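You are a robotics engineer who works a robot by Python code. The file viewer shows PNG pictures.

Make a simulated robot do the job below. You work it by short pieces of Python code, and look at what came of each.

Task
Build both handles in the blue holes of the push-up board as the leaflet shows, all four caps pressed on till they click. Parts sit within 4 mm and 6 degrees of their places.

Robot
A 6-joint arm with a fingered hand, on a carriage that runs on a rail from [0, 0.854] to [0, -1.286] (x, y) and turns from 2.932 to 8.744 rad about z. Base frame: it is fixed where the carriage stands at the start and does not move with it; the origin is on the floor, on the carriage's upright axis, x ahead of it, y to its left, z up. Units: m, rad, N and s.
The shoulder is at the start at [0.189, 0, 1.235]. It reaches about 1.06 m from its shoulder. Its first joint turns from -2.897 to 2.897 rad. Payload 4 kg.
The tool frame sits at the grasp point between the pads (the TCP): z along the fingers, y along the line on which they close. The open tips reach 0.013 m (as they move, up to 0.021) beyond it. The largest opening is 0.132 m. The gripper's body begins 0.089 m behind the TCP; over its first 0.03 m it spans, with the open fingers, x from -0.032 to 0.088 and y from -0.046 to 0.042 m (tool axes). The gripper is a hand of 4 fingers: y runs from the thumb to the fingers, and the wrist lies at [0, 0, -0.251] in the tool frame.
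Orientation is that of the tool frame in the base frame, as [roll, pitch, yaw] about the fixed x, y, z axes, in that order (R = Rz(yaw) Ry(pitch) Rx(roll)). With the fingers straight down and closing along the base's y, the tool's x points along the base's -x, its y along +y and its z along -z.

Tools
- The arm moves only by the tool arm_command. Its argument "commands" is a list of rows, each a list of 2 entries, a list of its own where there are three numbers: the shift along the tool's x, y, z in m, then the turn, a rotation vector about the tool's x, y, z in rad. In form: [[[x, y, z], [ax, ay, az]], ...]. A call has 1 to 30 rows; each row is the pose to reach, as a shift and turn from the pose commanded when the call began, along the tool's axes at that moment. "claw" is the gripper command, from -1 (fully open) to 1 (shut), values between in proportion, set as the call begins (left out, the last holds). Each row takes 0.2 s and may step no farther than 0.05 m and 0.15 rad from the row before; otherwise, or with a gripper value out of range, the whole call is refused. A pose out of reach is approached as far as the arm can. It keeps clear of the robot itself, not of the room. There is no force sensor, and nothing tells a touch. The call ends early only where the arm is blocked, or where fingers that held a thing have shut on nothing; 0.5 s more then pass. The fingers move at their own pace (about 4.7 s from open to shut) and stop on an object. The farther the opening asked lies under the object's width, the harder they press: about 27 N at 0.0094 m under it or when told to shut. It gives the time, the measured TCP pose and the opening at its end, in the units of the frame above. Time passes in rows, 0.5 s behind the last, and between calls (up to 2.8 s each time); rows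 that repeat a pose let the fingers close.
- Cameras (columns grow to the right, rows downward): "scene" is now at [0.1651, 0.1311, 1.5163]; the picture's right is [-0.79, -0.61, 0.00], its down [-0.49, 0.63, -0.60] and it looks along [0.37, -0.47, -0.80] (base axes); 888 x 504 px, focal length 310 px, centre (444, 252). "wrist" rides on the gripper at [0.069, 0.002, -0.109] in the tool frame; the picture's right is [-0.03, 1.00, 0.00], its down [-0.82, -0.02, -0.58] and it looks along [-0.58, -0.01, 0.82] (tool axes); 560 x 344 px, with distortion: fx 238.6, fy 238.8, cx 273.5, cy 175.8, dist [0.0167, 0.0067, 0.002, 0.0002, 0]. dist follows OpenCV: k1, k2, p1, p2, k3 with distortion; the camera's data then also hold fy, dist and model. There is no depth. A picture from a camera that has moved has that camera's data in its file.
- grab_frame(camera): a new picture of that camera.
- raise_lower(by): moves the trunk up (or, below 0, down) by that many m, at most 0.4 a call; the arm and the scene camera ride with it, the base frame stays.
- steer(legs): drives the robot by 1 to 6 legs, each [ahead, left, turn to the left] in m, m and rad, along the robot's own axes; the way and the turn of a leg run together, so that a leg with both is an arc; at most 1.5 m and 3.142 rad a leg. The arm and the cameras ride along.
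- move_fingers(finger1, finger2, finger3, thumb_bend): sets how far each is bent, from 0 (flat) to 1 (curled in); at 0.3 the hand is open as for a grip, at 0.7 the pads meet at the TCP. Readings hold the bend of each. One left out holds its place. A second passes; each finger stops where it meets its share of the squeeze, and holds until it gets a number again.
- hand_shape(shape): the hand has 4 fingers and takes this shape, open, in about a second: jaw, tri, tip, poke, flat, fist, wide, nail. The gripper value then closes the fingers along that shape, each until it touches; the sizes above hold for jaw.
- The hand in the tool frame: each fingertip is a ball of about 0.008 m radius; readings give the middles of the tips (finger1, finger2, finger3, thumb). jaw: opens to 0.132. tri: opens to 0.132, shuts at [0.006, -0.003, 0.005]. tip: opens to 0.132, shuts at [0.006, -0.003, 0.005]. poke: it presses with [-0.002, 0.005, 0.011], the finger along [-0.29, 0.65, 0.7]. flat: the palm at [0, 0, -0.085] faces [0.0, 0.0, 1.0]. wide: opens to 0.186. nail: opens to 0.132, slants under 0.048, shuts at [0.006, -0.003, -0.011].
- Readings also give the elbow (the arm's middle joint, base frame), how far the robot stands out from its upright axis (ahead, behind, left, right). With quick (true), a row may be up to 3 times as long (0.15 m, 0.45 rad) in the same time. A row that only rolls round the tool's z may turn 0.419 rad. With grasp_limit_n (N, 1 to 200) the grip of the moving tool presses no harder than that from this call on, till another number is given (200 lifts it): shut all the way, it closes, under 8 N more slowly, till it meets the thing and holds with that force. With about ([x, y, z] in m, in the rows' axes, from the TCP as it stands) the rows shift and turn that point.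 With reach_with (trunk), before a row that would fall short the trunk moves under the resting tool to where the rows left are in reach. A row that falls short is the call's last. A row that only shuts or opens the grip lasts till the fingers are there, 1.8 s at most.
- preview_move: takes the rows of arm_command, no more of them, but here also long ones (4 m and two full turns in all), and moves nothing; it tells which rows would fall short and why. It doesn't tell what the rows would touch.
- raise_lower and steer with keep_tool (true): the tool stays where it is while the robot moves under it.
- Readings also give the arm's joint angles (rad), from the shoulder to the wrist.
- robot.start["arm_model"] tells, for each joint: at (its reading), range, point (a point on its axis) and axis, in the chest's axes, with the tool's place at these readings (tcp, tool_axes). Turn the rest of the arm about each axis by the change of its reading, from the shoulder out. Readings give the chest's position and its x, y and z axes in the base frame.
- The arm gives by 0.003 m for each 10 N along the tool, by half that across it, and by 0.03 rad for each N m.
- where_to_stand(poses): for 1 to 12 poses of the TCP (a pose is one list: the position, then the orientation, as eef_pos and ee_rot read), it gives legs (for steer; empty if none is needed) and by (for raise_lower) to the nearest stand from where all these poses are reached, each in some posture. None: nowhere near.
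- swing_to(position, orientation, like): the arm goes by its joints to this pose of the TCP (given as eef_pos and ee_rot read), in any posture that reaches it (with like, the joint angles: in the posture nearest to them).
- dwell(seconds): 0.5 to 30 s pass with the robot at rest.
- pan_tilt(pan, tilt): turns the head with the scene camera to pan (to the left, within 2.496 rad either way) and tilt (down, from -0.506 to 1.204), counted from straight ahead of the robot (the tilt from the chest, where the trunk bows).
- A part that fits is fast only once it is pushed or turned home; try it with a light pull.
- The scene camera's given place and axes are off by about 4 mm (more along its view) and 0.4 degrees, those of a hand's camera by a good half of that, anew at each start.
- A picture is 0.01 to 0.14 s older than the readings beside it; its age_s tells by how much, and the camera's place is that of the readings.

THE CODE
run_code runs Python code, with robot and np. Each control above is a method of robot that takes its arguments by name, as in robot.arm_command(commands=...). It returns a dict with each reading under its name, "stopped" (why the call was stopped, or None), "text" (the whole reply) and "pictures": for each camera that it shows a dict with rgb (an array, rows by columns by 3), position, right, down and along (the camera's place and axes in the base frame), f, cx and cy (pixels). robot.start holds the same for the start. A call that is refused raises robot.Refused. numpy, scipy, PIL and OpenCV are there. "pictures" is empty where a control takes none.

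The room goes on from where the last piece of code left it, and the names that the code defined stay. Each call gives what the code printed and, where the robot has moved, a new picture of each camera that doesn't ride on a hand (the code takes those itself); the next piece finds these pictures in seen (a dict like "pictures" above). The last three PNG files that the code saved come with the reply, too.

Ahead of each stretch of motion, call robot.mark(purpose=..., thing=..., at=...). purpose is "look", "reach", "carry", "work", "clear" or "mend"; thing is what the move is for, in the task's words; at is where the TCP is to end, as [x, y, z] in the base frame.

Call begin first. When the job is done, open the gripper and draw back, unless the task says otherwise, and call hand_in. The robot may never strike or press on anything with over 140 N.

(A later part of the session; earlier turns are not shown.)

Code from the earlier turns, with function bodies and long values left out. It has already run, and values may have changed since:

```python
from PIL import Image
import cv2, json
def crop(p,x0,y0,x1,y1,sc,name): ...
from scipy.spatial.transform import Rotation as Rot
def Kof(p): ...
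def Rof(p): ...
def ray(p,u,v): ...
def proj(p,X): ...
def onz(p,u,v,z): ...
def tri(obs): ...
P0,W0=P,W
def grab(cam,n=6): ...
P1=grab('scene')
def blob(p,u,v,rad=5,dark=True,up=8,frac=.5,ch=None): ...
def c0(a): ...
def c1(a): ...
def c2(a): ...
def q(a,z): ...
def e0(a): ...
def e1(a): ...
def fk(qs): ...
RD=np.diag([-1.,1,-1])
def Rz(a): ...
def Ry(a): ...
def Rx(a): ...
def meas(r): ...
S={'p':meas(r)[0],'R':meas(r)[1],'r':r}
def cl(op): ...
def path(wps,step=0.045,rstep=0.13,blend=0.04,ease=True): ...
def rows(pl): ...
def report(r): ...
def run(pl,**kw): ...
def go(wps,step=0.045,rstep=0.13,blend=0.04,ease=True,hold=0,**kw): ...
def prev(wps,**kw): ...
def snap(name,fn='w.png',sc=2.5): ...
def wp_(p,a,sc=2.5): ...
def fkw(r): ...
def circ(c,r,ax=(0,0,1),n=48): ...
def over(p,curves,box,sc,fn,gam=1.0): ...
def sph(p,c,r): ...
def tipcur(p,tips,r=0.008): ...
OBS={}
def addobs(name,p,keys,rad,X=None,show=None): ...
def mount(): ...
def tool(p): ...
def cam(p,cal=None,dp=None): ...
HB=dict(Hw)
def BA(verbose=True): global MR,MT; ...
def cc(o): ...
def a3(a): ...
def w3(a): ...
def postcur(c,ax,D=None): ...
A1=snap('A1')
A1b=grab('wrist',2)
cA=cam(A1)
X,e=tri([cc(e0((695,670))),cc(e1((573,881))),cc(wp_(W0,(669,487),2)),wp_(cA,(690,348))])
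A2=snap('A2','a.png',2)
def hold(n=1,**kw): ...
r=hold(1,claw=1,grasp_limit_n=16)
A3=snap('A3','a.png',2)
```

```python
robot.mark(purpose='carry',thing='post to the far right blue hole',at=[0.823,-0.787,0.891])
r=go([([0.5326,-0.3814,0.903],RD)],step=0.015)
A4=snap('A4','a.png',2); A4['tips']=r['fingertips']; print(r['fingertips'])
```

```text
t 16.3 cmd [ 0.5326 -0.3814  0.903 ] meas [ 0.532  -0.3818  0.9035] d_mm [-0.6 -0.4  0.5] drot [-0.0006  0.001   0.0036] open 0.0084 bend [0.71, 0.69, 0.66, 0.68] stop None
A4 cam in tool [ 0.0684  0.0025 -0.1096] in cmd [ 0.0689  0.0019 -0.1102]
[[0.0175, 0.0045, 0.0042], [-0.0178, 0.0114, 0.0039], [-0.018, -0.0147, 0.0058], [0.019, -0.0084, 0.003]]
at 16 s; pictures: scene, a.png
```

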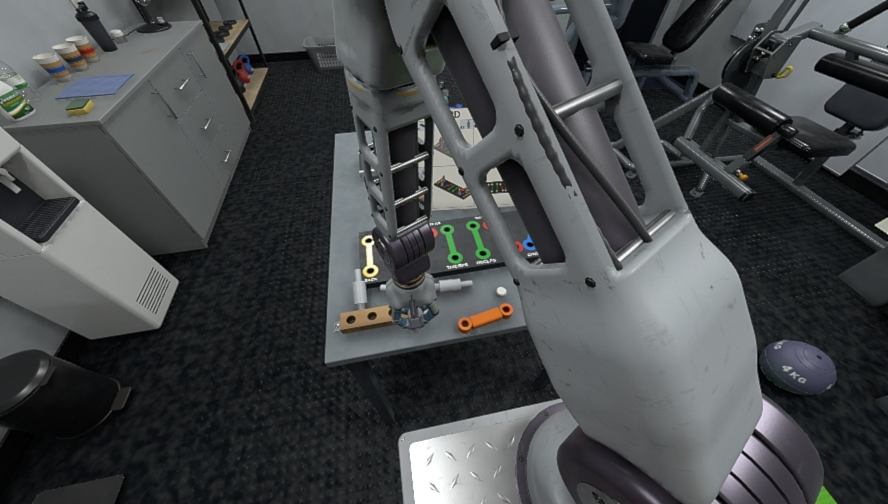

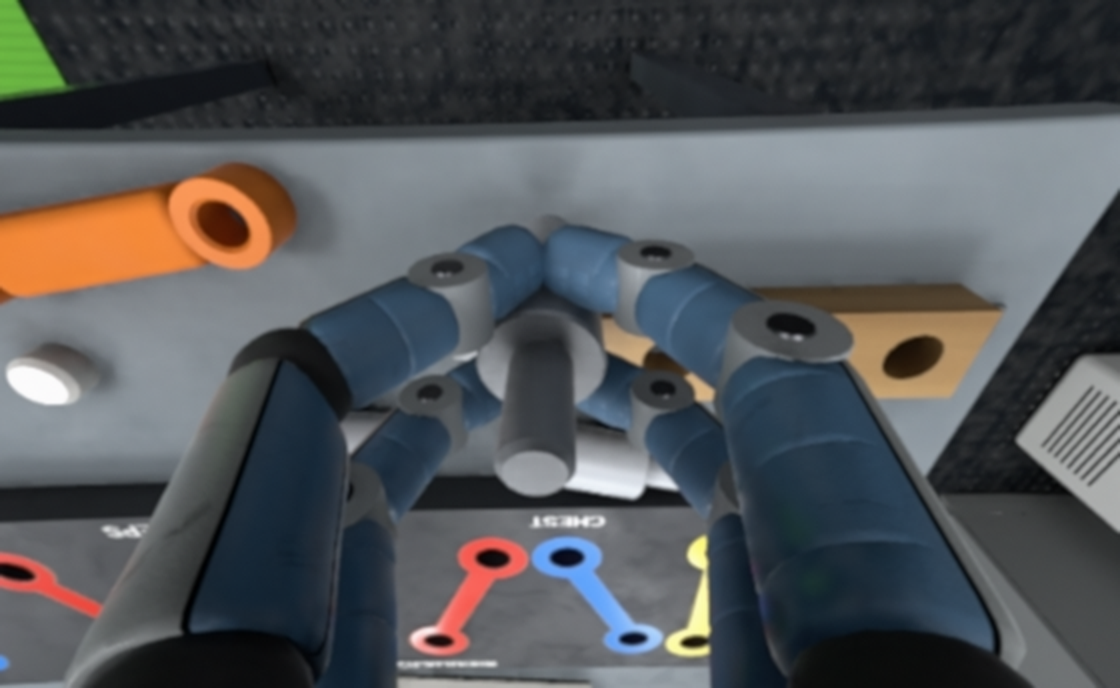

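```python
addobs('A2',A2,['bN','bF','rN','rF'],12); addobs('A4',A4,['bN','bF','rN','rF'],12); BA(False)
PA=np.array([0.5324,-0.3815,0.9317-0.031-0.0275])
i1=over(cam(A2),postcur(PA,[0,0,1]),(230,100,320,255),6,None,.7)
i2=over(cam(A4),[],(230,100,320,255),6,None,.7)
i3=over(cam(A2),[],(230,100,320,255),6,None,.7)
Image.fromarray(np.hstack([i1,i3,i2])).save('a.png')
```

```text
w [ 0.0009 -0.0005  0.0005 -0.0022 -0.0024  0.0016] [0.0015 0.0015 0.0018 0.0015 0.0013 0.0012]
s [ 0.     -0.0021 -0.0007  0.0043 -0.0004 -0.0073] z 0.852361409370583 0.0019528920068794555
bN [ 0.7234 -0.3757  0.8524]
bF [ 0.8235 -0.3293  0.8524]
b2N [ 0.723  -0.7399  0.8524]
b2F [ 0.8229 -0.7868  0.8524]
0.11032652536146015 0.11031019152152324 0.5450889134960597
at 16 s; pictures: a.png
```

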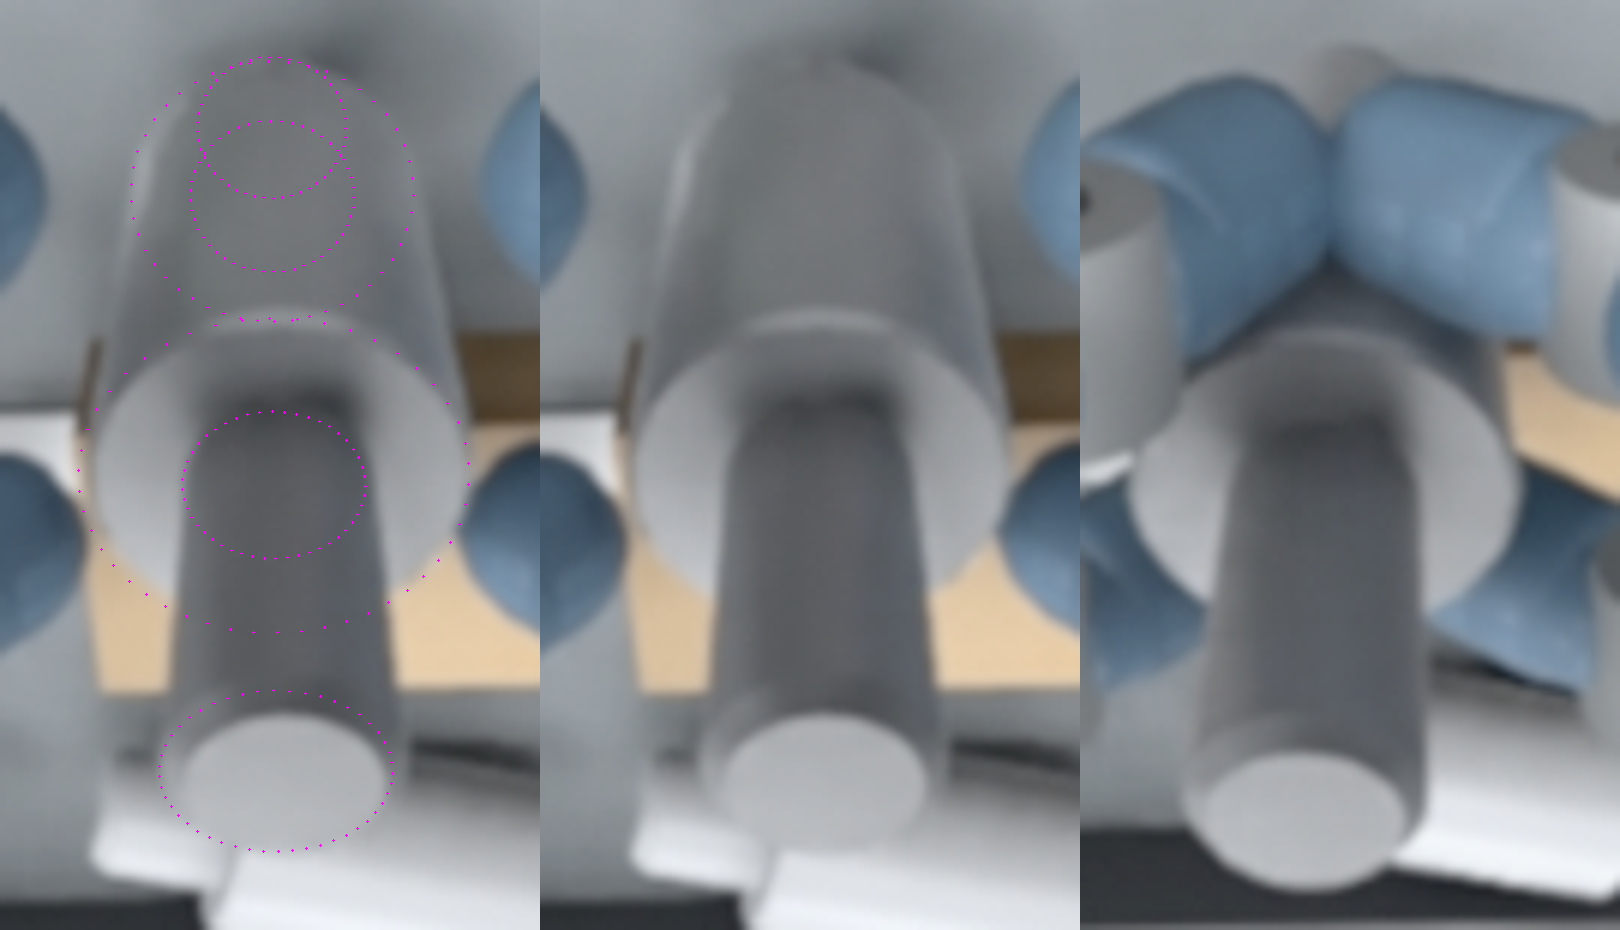

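```python
def align(a,b=(0,0,1)):
    a=np.array(a,float)/np.linalg.norm(a); b=np.array(b,float)/np.linalg.norm(b); c=np.cross(a,b); s=np.linalg.norm(c)
    return np.eye(3) if s<1e-9 else Rot.from_rotvec(c/s*np.arctan2(s,a@b)).as_matrix()
c=cam(A2)
G={'a':c['R'].T@np.array([0.047,-0.029,1.]),'b':c['R'].T@(np.array([0.5308,-0.3818,0.8262])-c['tcp'])}
G['a']/=np.linalg.norm(G['a']); print(G)
Rt=align(RD@G['a'])@RD
tgt=HB['b2F']+[0,0,0.05]-Rt@G['b']; print(tgt)
wp=[([0.535,-0.385,0.955],None),([0.60,-0.47,0.972],None),(tgt,Rt)]
prev(wp,blend=0.03)
r=go(wp,blend=0.03)
A5=snap('A5','a.png',2.5); A5['tips']=r['fingertips']; print(r['fingertips'])
P4=grab('scene'); P4['dp']=P1['dp']; c=cam(A5)
ax=c['R']@G['a']; pc=c['tcp']+c['R']@G['b']+ax*0.0475
over(cam(P4),postcur(pc,ax),(505,150,585,240),10,'b.png');
```

```text
{'a': array([-0.0466, -0.0296, -0.9985]), 'b': array([ 0.0015, -0.0004,  0.06  ])}
[ 0.8215 -0.7847  0.9623]
14 every row is in reach
fingertips at the last pose, as now bent (base frame): [[0.805, -0.778, 0.958], [0.841, -0.771, 0.959], [0.841, -0.796, 0.959], [0.804, -0.791, 0.959]]
t 19.7 cmd [ 0.8215 -0.7847  0.9623] meas [ 0.8213 -0.7847  0.9629] d_mm [-0.2 -0.   0.6] drot [0.0001 0.0026 0.0069] open 0.0082 bend [0.71, 0.69, 0.66, 0.68] stop None
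A5 cam in tool [ 0.0675  0.0022 -0.1102] in cmd [ 0.0674  0.0016 -0.111 ]
[[0.0175, 0.0045, 0.0042], [-0.0178, 0.0114, 0.0039], [-0.018, -0.0147, 0.0058], [0.019, -0.0084, 0.003]]
at 20 s; pictures: scene, a.png, b.png
```

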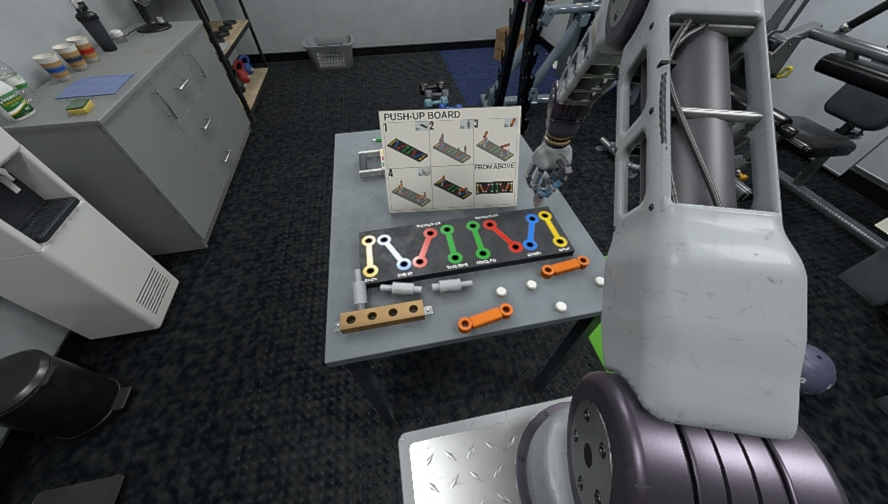

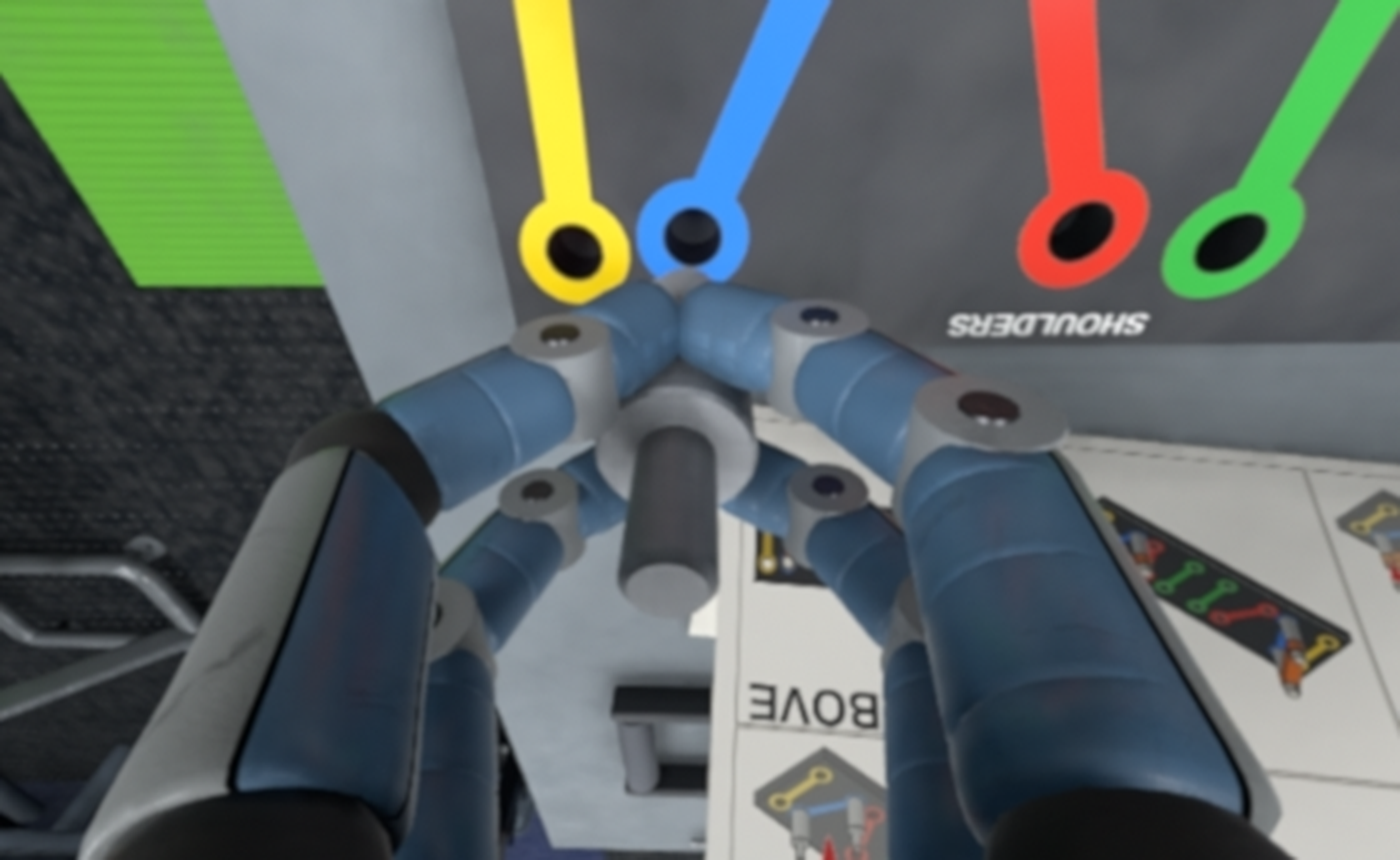

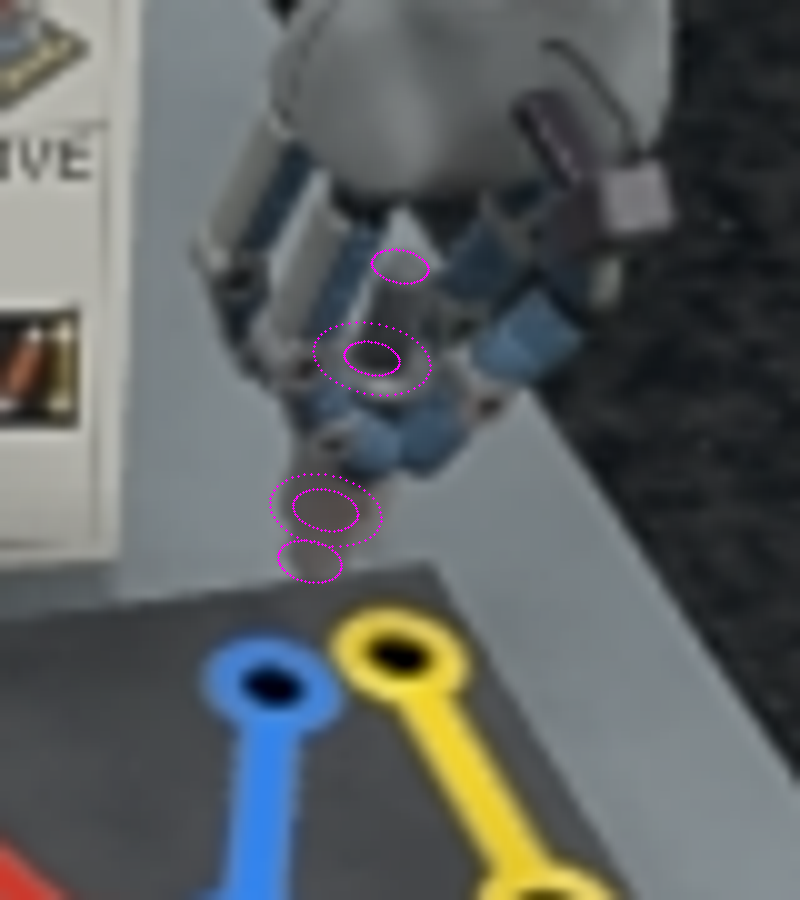

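```python
addobs('A5',A5,['b2F','y2F','r2F','g2F'],18); BA()
c=cam(A5); ax=c['R']@G['a']; b=c['tcp']+c['R']@G['b']; print('pin',b,'hole',onz(c,*OBS['A5']['b2F'],HB['b2F'][2]),ax)
i1=over(c,postcur(b+ax*.0475,ax)+[circ(HB['b2F'],0.0105)],(240,65,315,255),6,None,.8)
i2=over(c,[],(240,65,315,255),6,None,.8)
Image.fromarray(np.hstack([i1,i2])).save('a.png')
im=Image.fromarray(A5['rgb']).crop((280,170,560,344)).rotate(180).resize((1400,870),Image.BICUBIC); im.save('b.png')
```

```text
w [ 0.0004 -0.0003  0.0004 -0.0028 -0.0022  0.0016] [0.0015 0.0015 0.0018 0.0013 0.0011 0.0009]
s [ 0.001  -0.002   0.0001  0.0052 -0.0017 -0.0087] z 0.8529233866636171 0.0019030111072366146
P0 [-0.   0.  -0.   0.3 -0.  -0.4] rms 0.24 max 1.06
P1 [ 0.1  0.   0.  -0.3 -0.2  0.5] rms 0.22 max 1.14
W0 [ 0.   0.1  0.  -0.2  0.1  0.2] rms 0.07 max 0.2
W1 [ 0.1 -0.   0.1  0.2 -0.6 -0.4] rms 0.4 max 0.86
C1 [ 0.   0.3 -0.1  0.4  0.2  0.3] rms 0.03 max 0.05
C2 [-0.   0.1 -0.   0.   0.   0.1] rms 0.03 max 0.05
A1 [ 0.1 -0.1  0.  -0.7 -0.2  0.4] rms 0.05 max 0.12
A2 [ 0.1 -0.1  0.3  0.1 -0.3 -0.1] rms 0.06 max 0.1
A4 [-0.2 -0.  -0.4  0.1  0.5 -0.1] rms 0.04 max 0.07
A5 [-0.1 -0.3  0.   0.   0.1 -0.6] rms 0.17 max 0.45
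bN [ 0.7237 -0.3755  0.8529]
bF [ 0.8237 -0.3292  0.8529]
b2N [ 0.7238 -0.7394  0.8529]
b2F [ 0.8289 -0.7865  0.8529]
0.11027132744317358 0.11521673234711417 0.5448159976297542
pin [ 0.8232 -0.7869  0.9033] hole [ 0.8294 -0.7865  0.8529] [0.0018 0.0004 1.    ]
at 20 s; pictures: a.png, b.png
```

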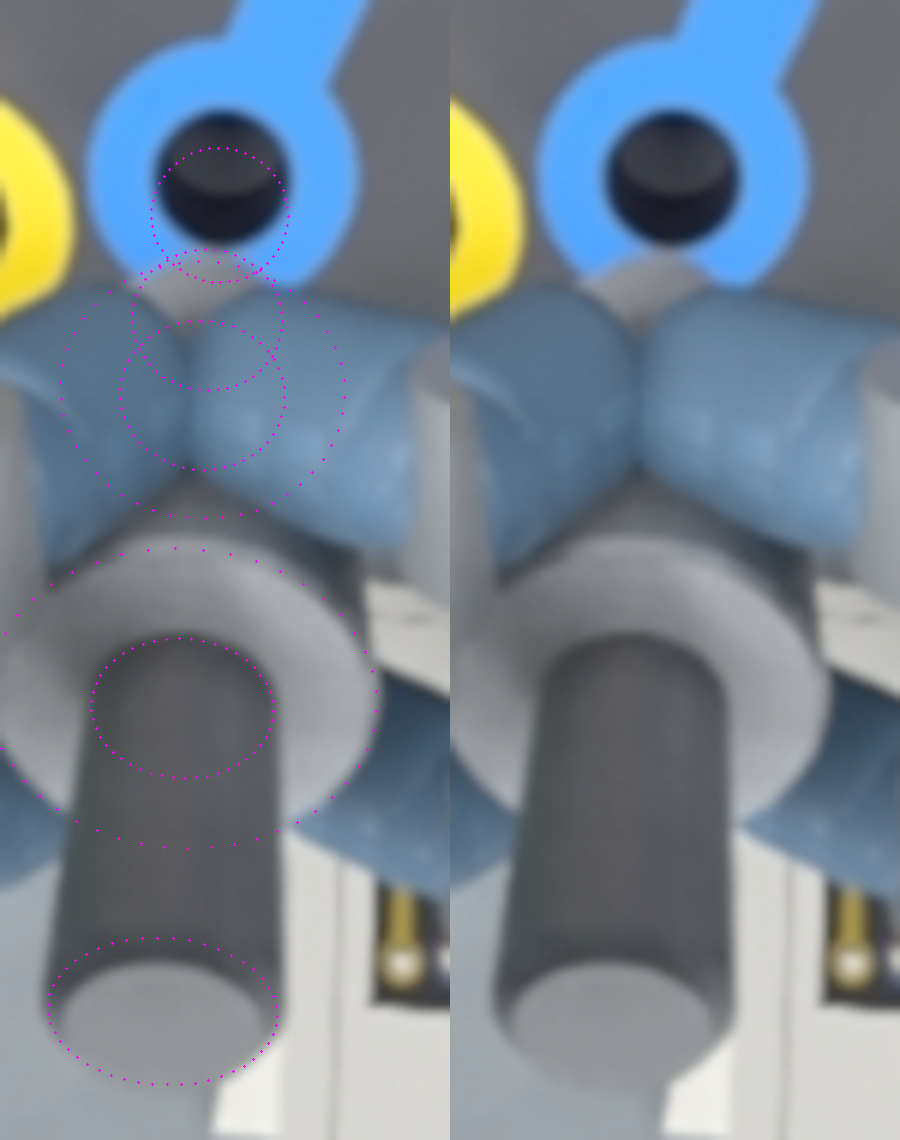

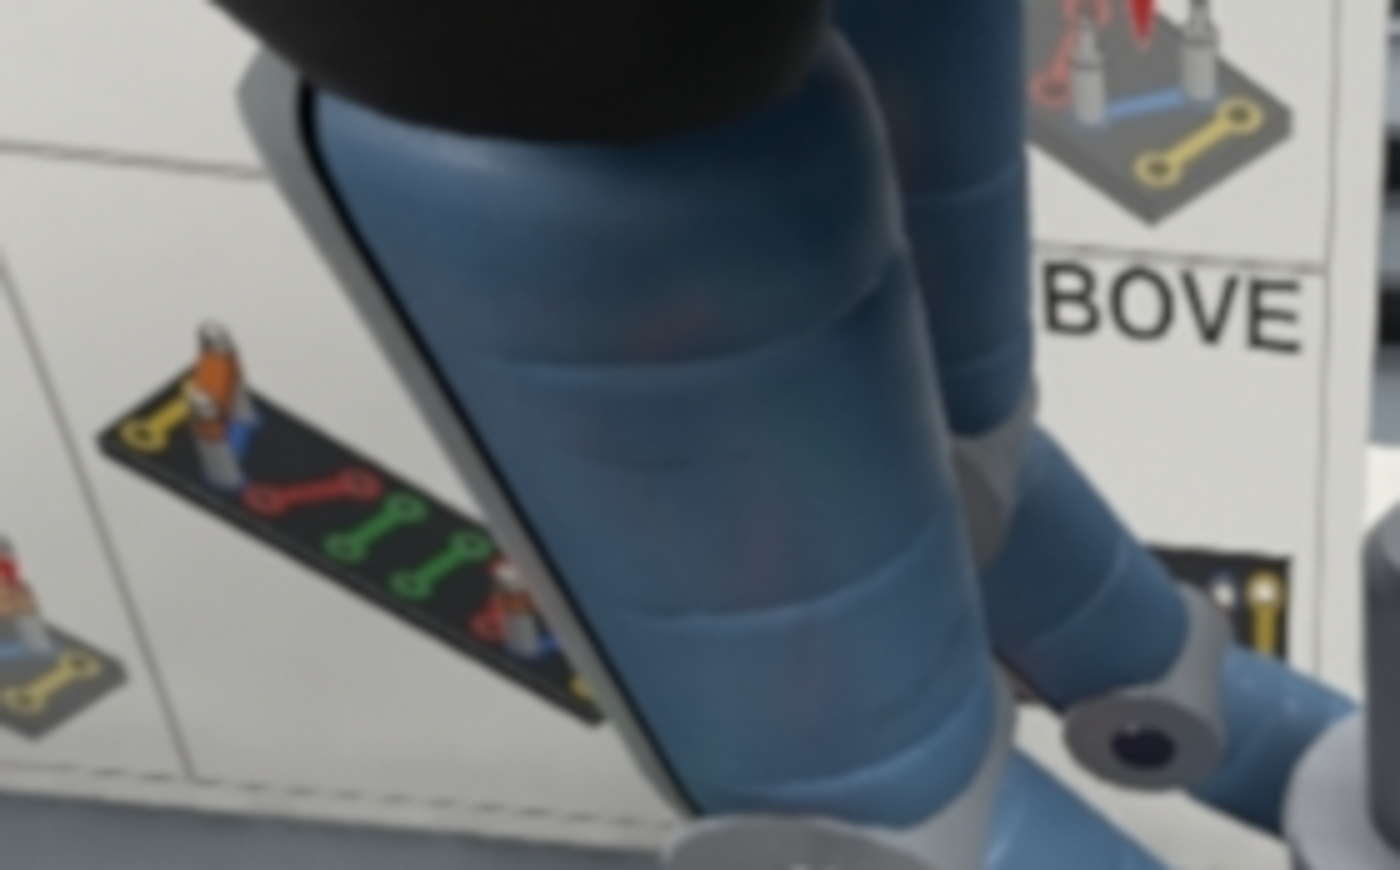

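```python
OBS['A5']['b2F']=(240+222.5/6-.5,65+177/6-.5); BA()
c=cam(A5); ax=c['R']@G['a']; b=c['tcp']+c['R']@G['b']; print('pin',b,'hole',onz(c,*OBS['A5']['b2F'],HB['b2F'][2]),ax, 'tcp',c['tcp'],S['p'])
```

```text
w [ 0.0008 -0.0004  0.0007 -0.0023 -0.0018  0.0012] [0.0015 0.0015 0.0018 0.0012 0.0011 0.0009]
s [ 0.0003 -0.0023 -0.0001  0.0042 -0.0009 -0.0077] z 0.8524690856422041 0.0019218611633706802
P0 [-0.   0.   0.   0.2 -0.  -0.3] rms 0.13 max 0.59
P1 [ 0.1 -0.   0.  -0.3 -0.2  0.5] rms 0.04 max 0.1
W0 [ 0.  -0.   0.1 -0.1 -0.  -0.2] rms 0.06 max 0.2
W1 [-0.   0.1  0.   0.1 -0.1  0.3] rms 0.07 max 0.1
C1 [ 0.   0.3 -0.1  0.3  0.2  0.2] rms 0.03 max 0.05
C2 [-0.1  0.1 -0.  -0.  -0.   0.1] rms 0.03 max 0.06
A1 [ 0.  -0.1  0.1 -0.5 -0.2 -0. ] rms 0.04 max 0.09
A2 [ 0.1 -0.1  0.3  0.1 -0.4 -0.2] rms 0.06 max 0.09
A4 [-0.2 -0.1 -0.4  0.2  0.5 -0.2] rms 0.04 max 0.08
A5 [ 0.1 -0.2 -0.  -0.1 -0.1 -0.2] rms 0.03 max 0.05
bN [ 0.7233 -0.3754  0.8525]
bF [ 0.8233 -0.3291  0.8525]
b2N [ 0.7231 -0.7392  0.8525]
b2F [ 0.8226 -0.786   0.8525]
0.11024483657203196 0.1099068072113066 0.5445521326722914
pin [ 0.8235 -0.7868  0.9033] hole [ 0.8226 -0.7859  0.8525] [0.0017 0.0005 1.    ] tcp [ 0.8222 -0.7847  0.9632] [ 0.8215 -0.7847  0.9623]
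at 20 s; pictures: none, as the robot has not moved
```

```python
p=S['p']+[-0.0005,0.0007,0]
r=go([(p+[0,0,-0.04],None),(p+[0,0,-0.061],None)],step=0.015,blend=0.01)
A6=snap('A6','a.png',2); print(r['fingertips'])
```

```text
t 21.2 cmd [ 0.821  -0.784   0.9013] meas [ 0.821  -0.7821  0.901 ] d_mm [-0.   1.9 -0.3] drot [-0.0009 -0.0004  0.0069] open 0.0083 bend [0.71, 0.69, 0.66, 0.68] stop None
A6 cam in tool [ 0.0685  0.0011 -0.1109] in cmd [ 0.0687  0.0025 -0.1106]
[[0.0175, 0.0045, 0.0042], [-0.0178, 0.0114, 0.0039], [-0.018, -0.0147, 0.0058], [0.019, -0.0084, 0.003]]
at 21 s; pictures: scene, a.png
```

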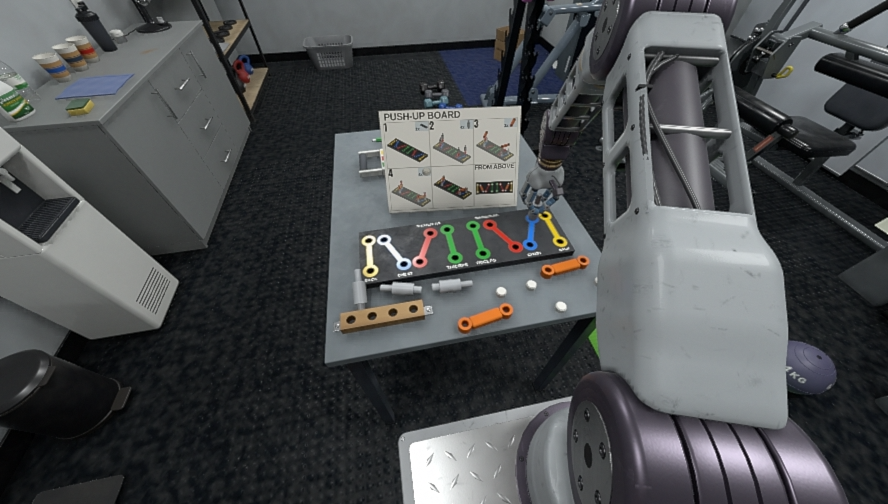

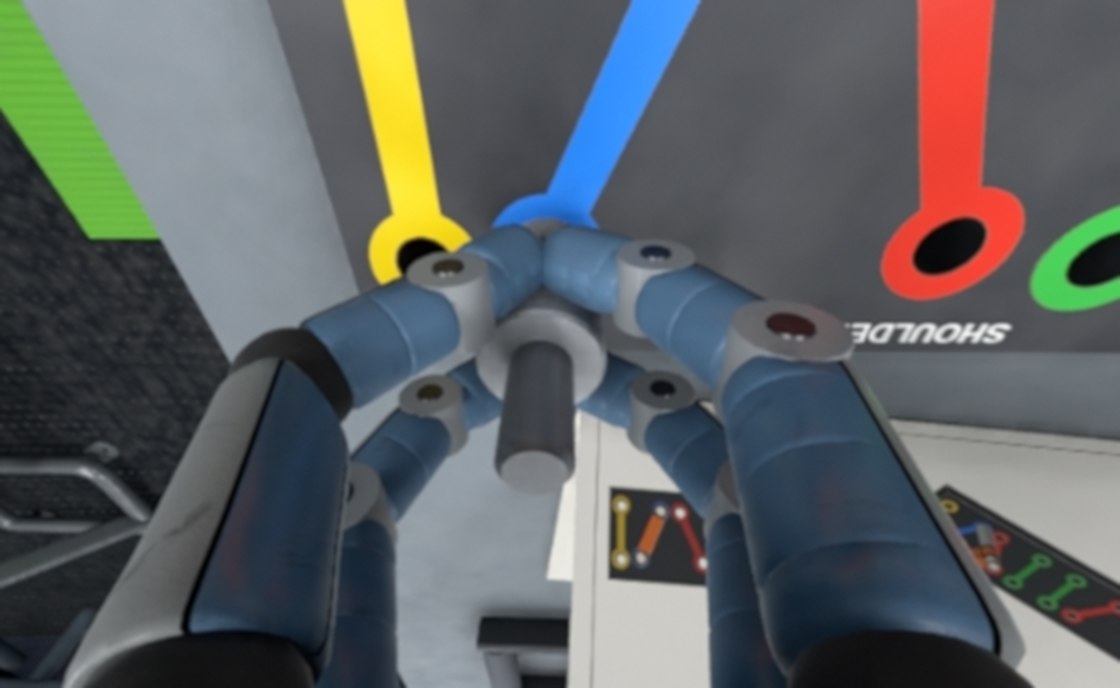

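```python
robot.mark(purpose='work',thing='press the post home',at=[0.821,-0.784,0.891])
r=go([(S['p']+[0,-0.0004,-0.017],None)],step=0.01,hold=1)
A7=snap('A7','a.png',2); print(r['fingertips'])
```

```text
t 22.4 cmd [ 0.821  -0.7844  0.8843] meas [ 0.822  -0.7815  0.8893] d_mm [1.  2.9 5. ] drot [-0.0009 -0.0004  0.0069] open 0.0084 bend [0.72, 0.69, 0.67, 0.68] stop None
A7 cam in tool [ 0.0682  0.0011 -0.1104] in cmd [ 0.067   0.0034 -0.1154]
[[0.0183, 0.005, 0.0037], [-0.0181, 0.0104, 0.0029], [-0.018, -0.0147, 0.0058], [0.019, -0.0065, 0.003]]
at 22 s; pictures: scene, a.png
```

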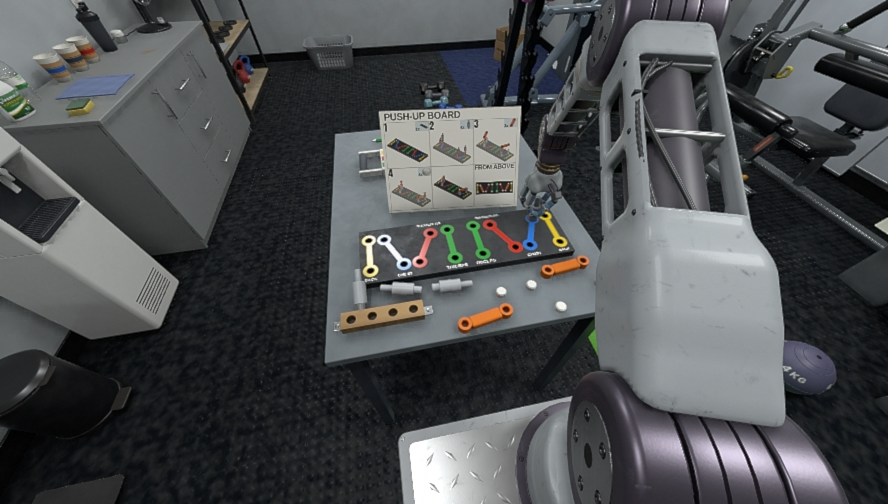

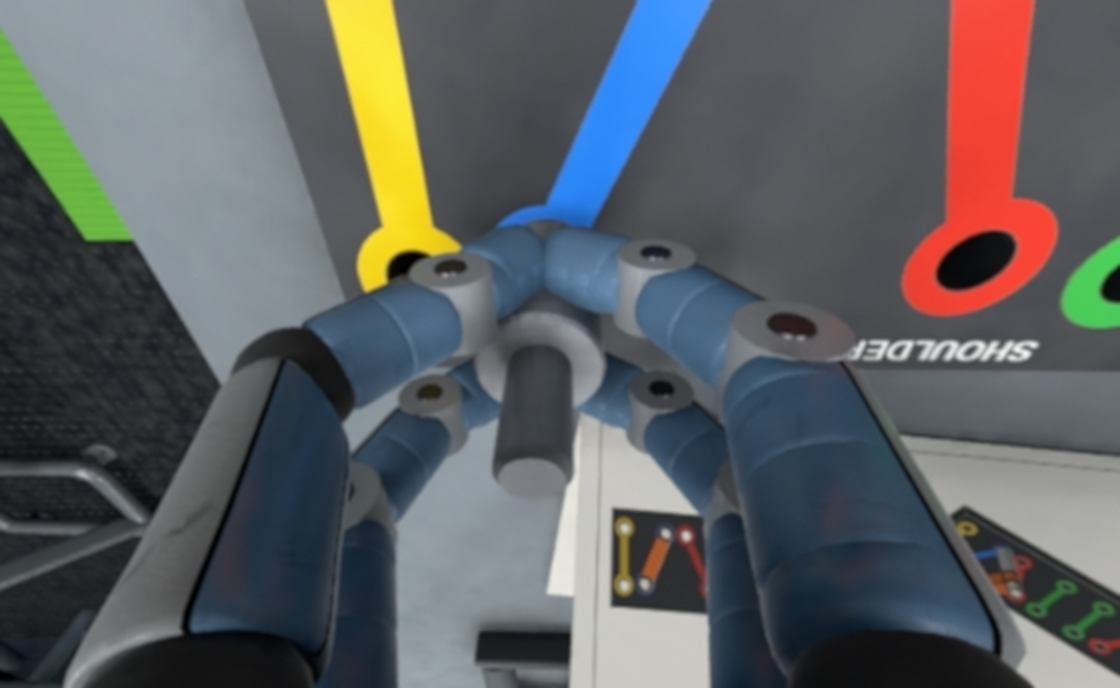

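```python
robot.mark(purpose='work',thing='light pull on the post',at=[0.821,-0.783,0.893])
r=go([([0.8212,-0.7832,0.8945],None)],step=0.015)
A8=snap('A8','a.png',2); print(r['fingertips'])
Image.fromarray(np.hstack([over(p,[],(230,90,320,255),5,None,.8) for p in (A6,A7,A8)])).save('a.png')
```

```text
t 23.1 cmd [ 0.8212 -0.7832  0.8945] meas [ 0.8228 -0.7822  0.8957] d_mm [1.6 1.  1.2] drot [-0.0009 -0.0004  0.0069] open 0.0076 bend [0.72, 0.69, 0.66, 0.69] stop None
A8 cam in tool [ 0.0688  0.0029 -0.1088] in cmd [ 0.0673  0.0035 -0.1099]
[[0.0175, 0.0044, 0.0037], [-0.0179, 0.0111, 0.0044], [-0.018, -0.0147, 0.0058], [0.019, -0.0065, 0.003]]
at 23 s; pictures: scene, a.png
```

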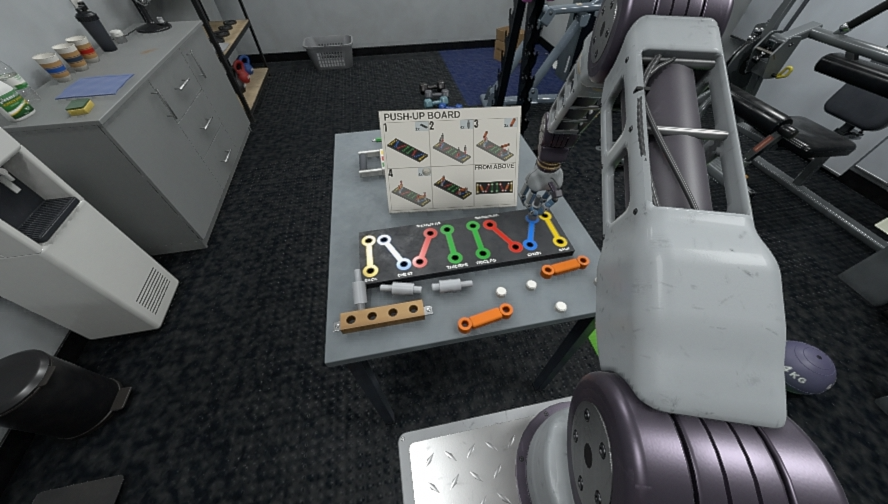

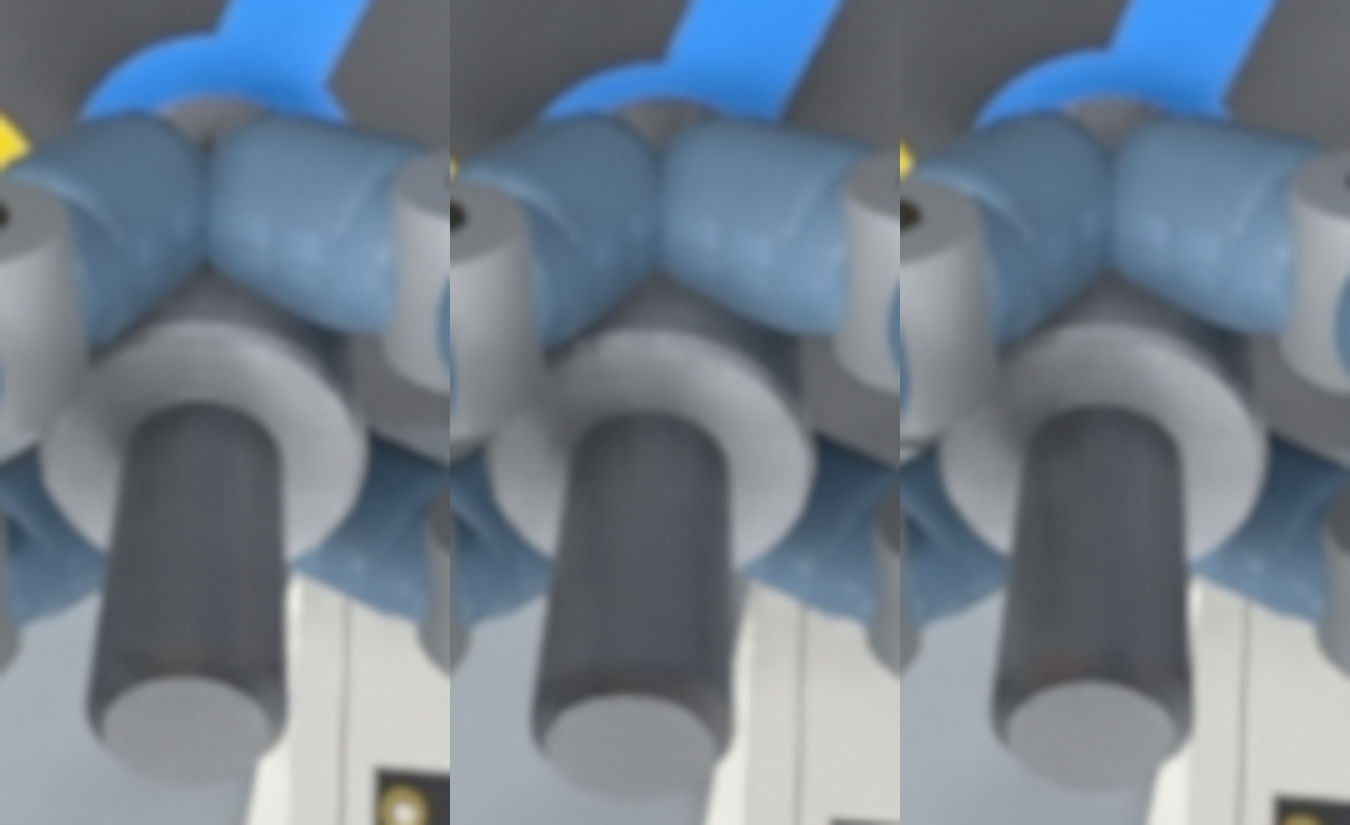

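```python
robot.mark(purpose='work',thing='press the post home',at=[0.821,-0.783,0.890])
xy=[0.8212,-0.7835]
pl=[(np.array(xy+[z]),S['R']) for z in (0.905,0.916,0.916,0.905,0.894,0.885,0.880,0.880)]
r=run(pl,grasp_limit_n=27,claw=1); A9=snap('A9',None)
robot.mark(purpose='work',thing='light pull on the post',at=[0.821,-0.783,0.891])
def shift(pa,pb,box):
    x0,y0,x1,y1=box
    a=cv2.cvtColor(pa['rgb'],cv2.COLOR_RGB2GRAY).astype(np.float32); b=cv2.cvtColor(pb['rgb'],cv2.COLOR_RGB2GRAY).astype(np.float32)
    m=12;U=8
    A=cv2.resize(a[y0:y1,x0:x1],None,fx=U,fy=U,interpolation=cv2.INTER_CUBIC);B=cv2.resize(b[y0-m:y1+m,x0-m:x1+m],None,fx=U,fy=U,interpolation=cv2.INTER_CUBIC)
    R=cv2.matchTemplate(B,A,cv2.TM_CCOEFF_NORMED); _,mx,_,l=cv2.minMaxLoc(R); return (l[0]/U-m,l[1]/U-m,round(mx,3))
for p in (A6,A7,A8,A9):
    u,v=proj(cam(p),HB['r2F'])[0]; u,v=blob(p,u,v,26); print(p['tcp'][2],p['cmd'][0][2],(u,v),shift(A6,p,(250,218,286,244)))
Image.fromarray(np.hstack([over(p,[],(230,90,320,265),5,None,.8) for p in (A7,A8,A9)])).save('a.png')
```

```text
t 25.0 cmd [ 0.8212 -0.7835  0.88  ] meas [ 0.8233 -0.7815  0.8897] d_mm [2.1 2.  9.7] drot [-0.0009 -0.0004  0.0069] open 0.0085 bend [0.72, 0.7, 0.67, 0.69] stop None
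A9 cam in tool [ 0.0695  0.001  -0.1088] in cmd [ 0.0671  0.0023 -0.1184]
0.901 0.9013079266567007 (np.float64(474.35081511128465), np.float64(122.73767300099787)) (0.0, 0.0, 1.0)
0.8893 0.8843079266567009 (np.float64(487.5159330175654), np.float64(129.85963507708829)) (-0.625, 3.375, 0.975)
0.8957 0.8945000000000003 (np.float64(479.5226413510268), np.float64(126.72269783037876)) (0.875, 1.0, 0.995)
0.8897 0.88 (np.float64(490.0112378169461), np.float64(128.69763854139438)) (-2.25, 4.75, 0.938)
at 25 s; pictures: scene, a.png
```

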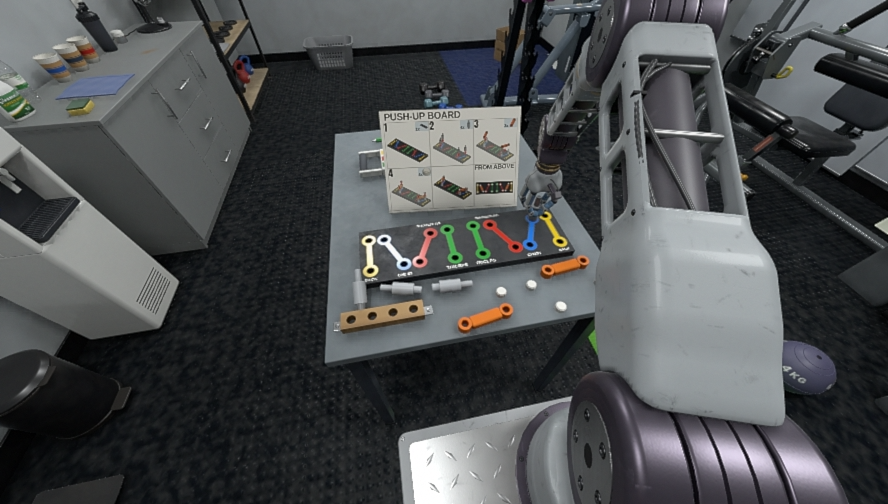

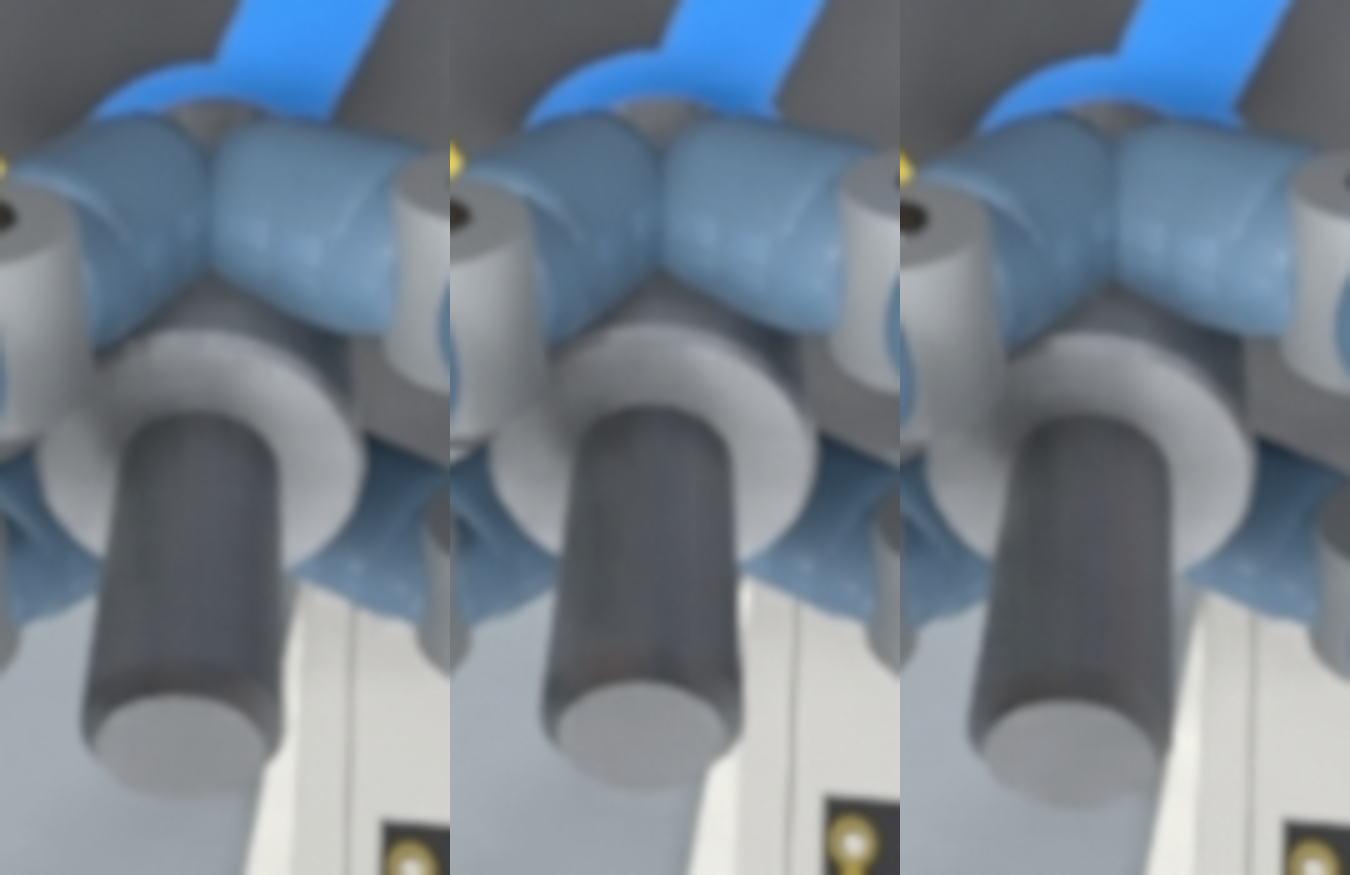

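```python
r=go([([0.8212,-0.7832,0.8920],None)],step=0.02)
A10=snap('A10',None)
for p in (A6,A7,A8,A9,A10):
    u,v=proj(cam(p),HB['r2F'])[0]; u,v=blob(p,u,v,26); print(p['tcp'][2],tool(p)[0][2],p['cmd'][0][2],(u,v),shift(A6,p,(250,218,286,244)))
Image.fromarray(np.hstack([over(p,[],(230,90,320,265),5,None,.8) for p in (A8,A9,A10)])).save('a.png')
```

```text
t 25.9 cmd [ 0.8212 -0.7832  0.892 ] meas [ 0.8223 -0.7826  0.892 ] d_mm [1.1 0.6 0. ] drot [0.0001 0.0016 0.0059] open 0.0084 bend [0.72, 0.7, 0.67, 0.69] stop None
A10 cam in tool [ 0.0696  0.0021 -0.1089] in cmd [ 0.0684  0.0022 -0.1089]
0.901 0.9016055320665243 0.9013079266567007 (np.float64(474.35081511128465), np.float64(122.73767300099787)) (0.0, 0.0, 1.0)
0.8893 0.8896918174099799 0.8843079266567009 (np.float64(487.5159330175654), np.float64(129.85963507708829)) (-0.625, 3.375, 0.975)
0.8957 0.8952394670194599 0.8945000000000003 (np.float64(479.5226413510268), np.float64(126.72269783037876)) (0.875, 1.0, 0.995)
0.8897 0.8892533755849087 0.88 (np.float64(490.0112378169461), np.float64(128.69763854139438)) (-2.25, 4.75, 0.938)
0.892 0.8915696190433929 0.8919999999999998 (np.float64(485.26310295035904), np.float64(128.12156571963783)) (-1.5, 2.875, 0.97)
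at 26 s; pictures: scene, a.png
```

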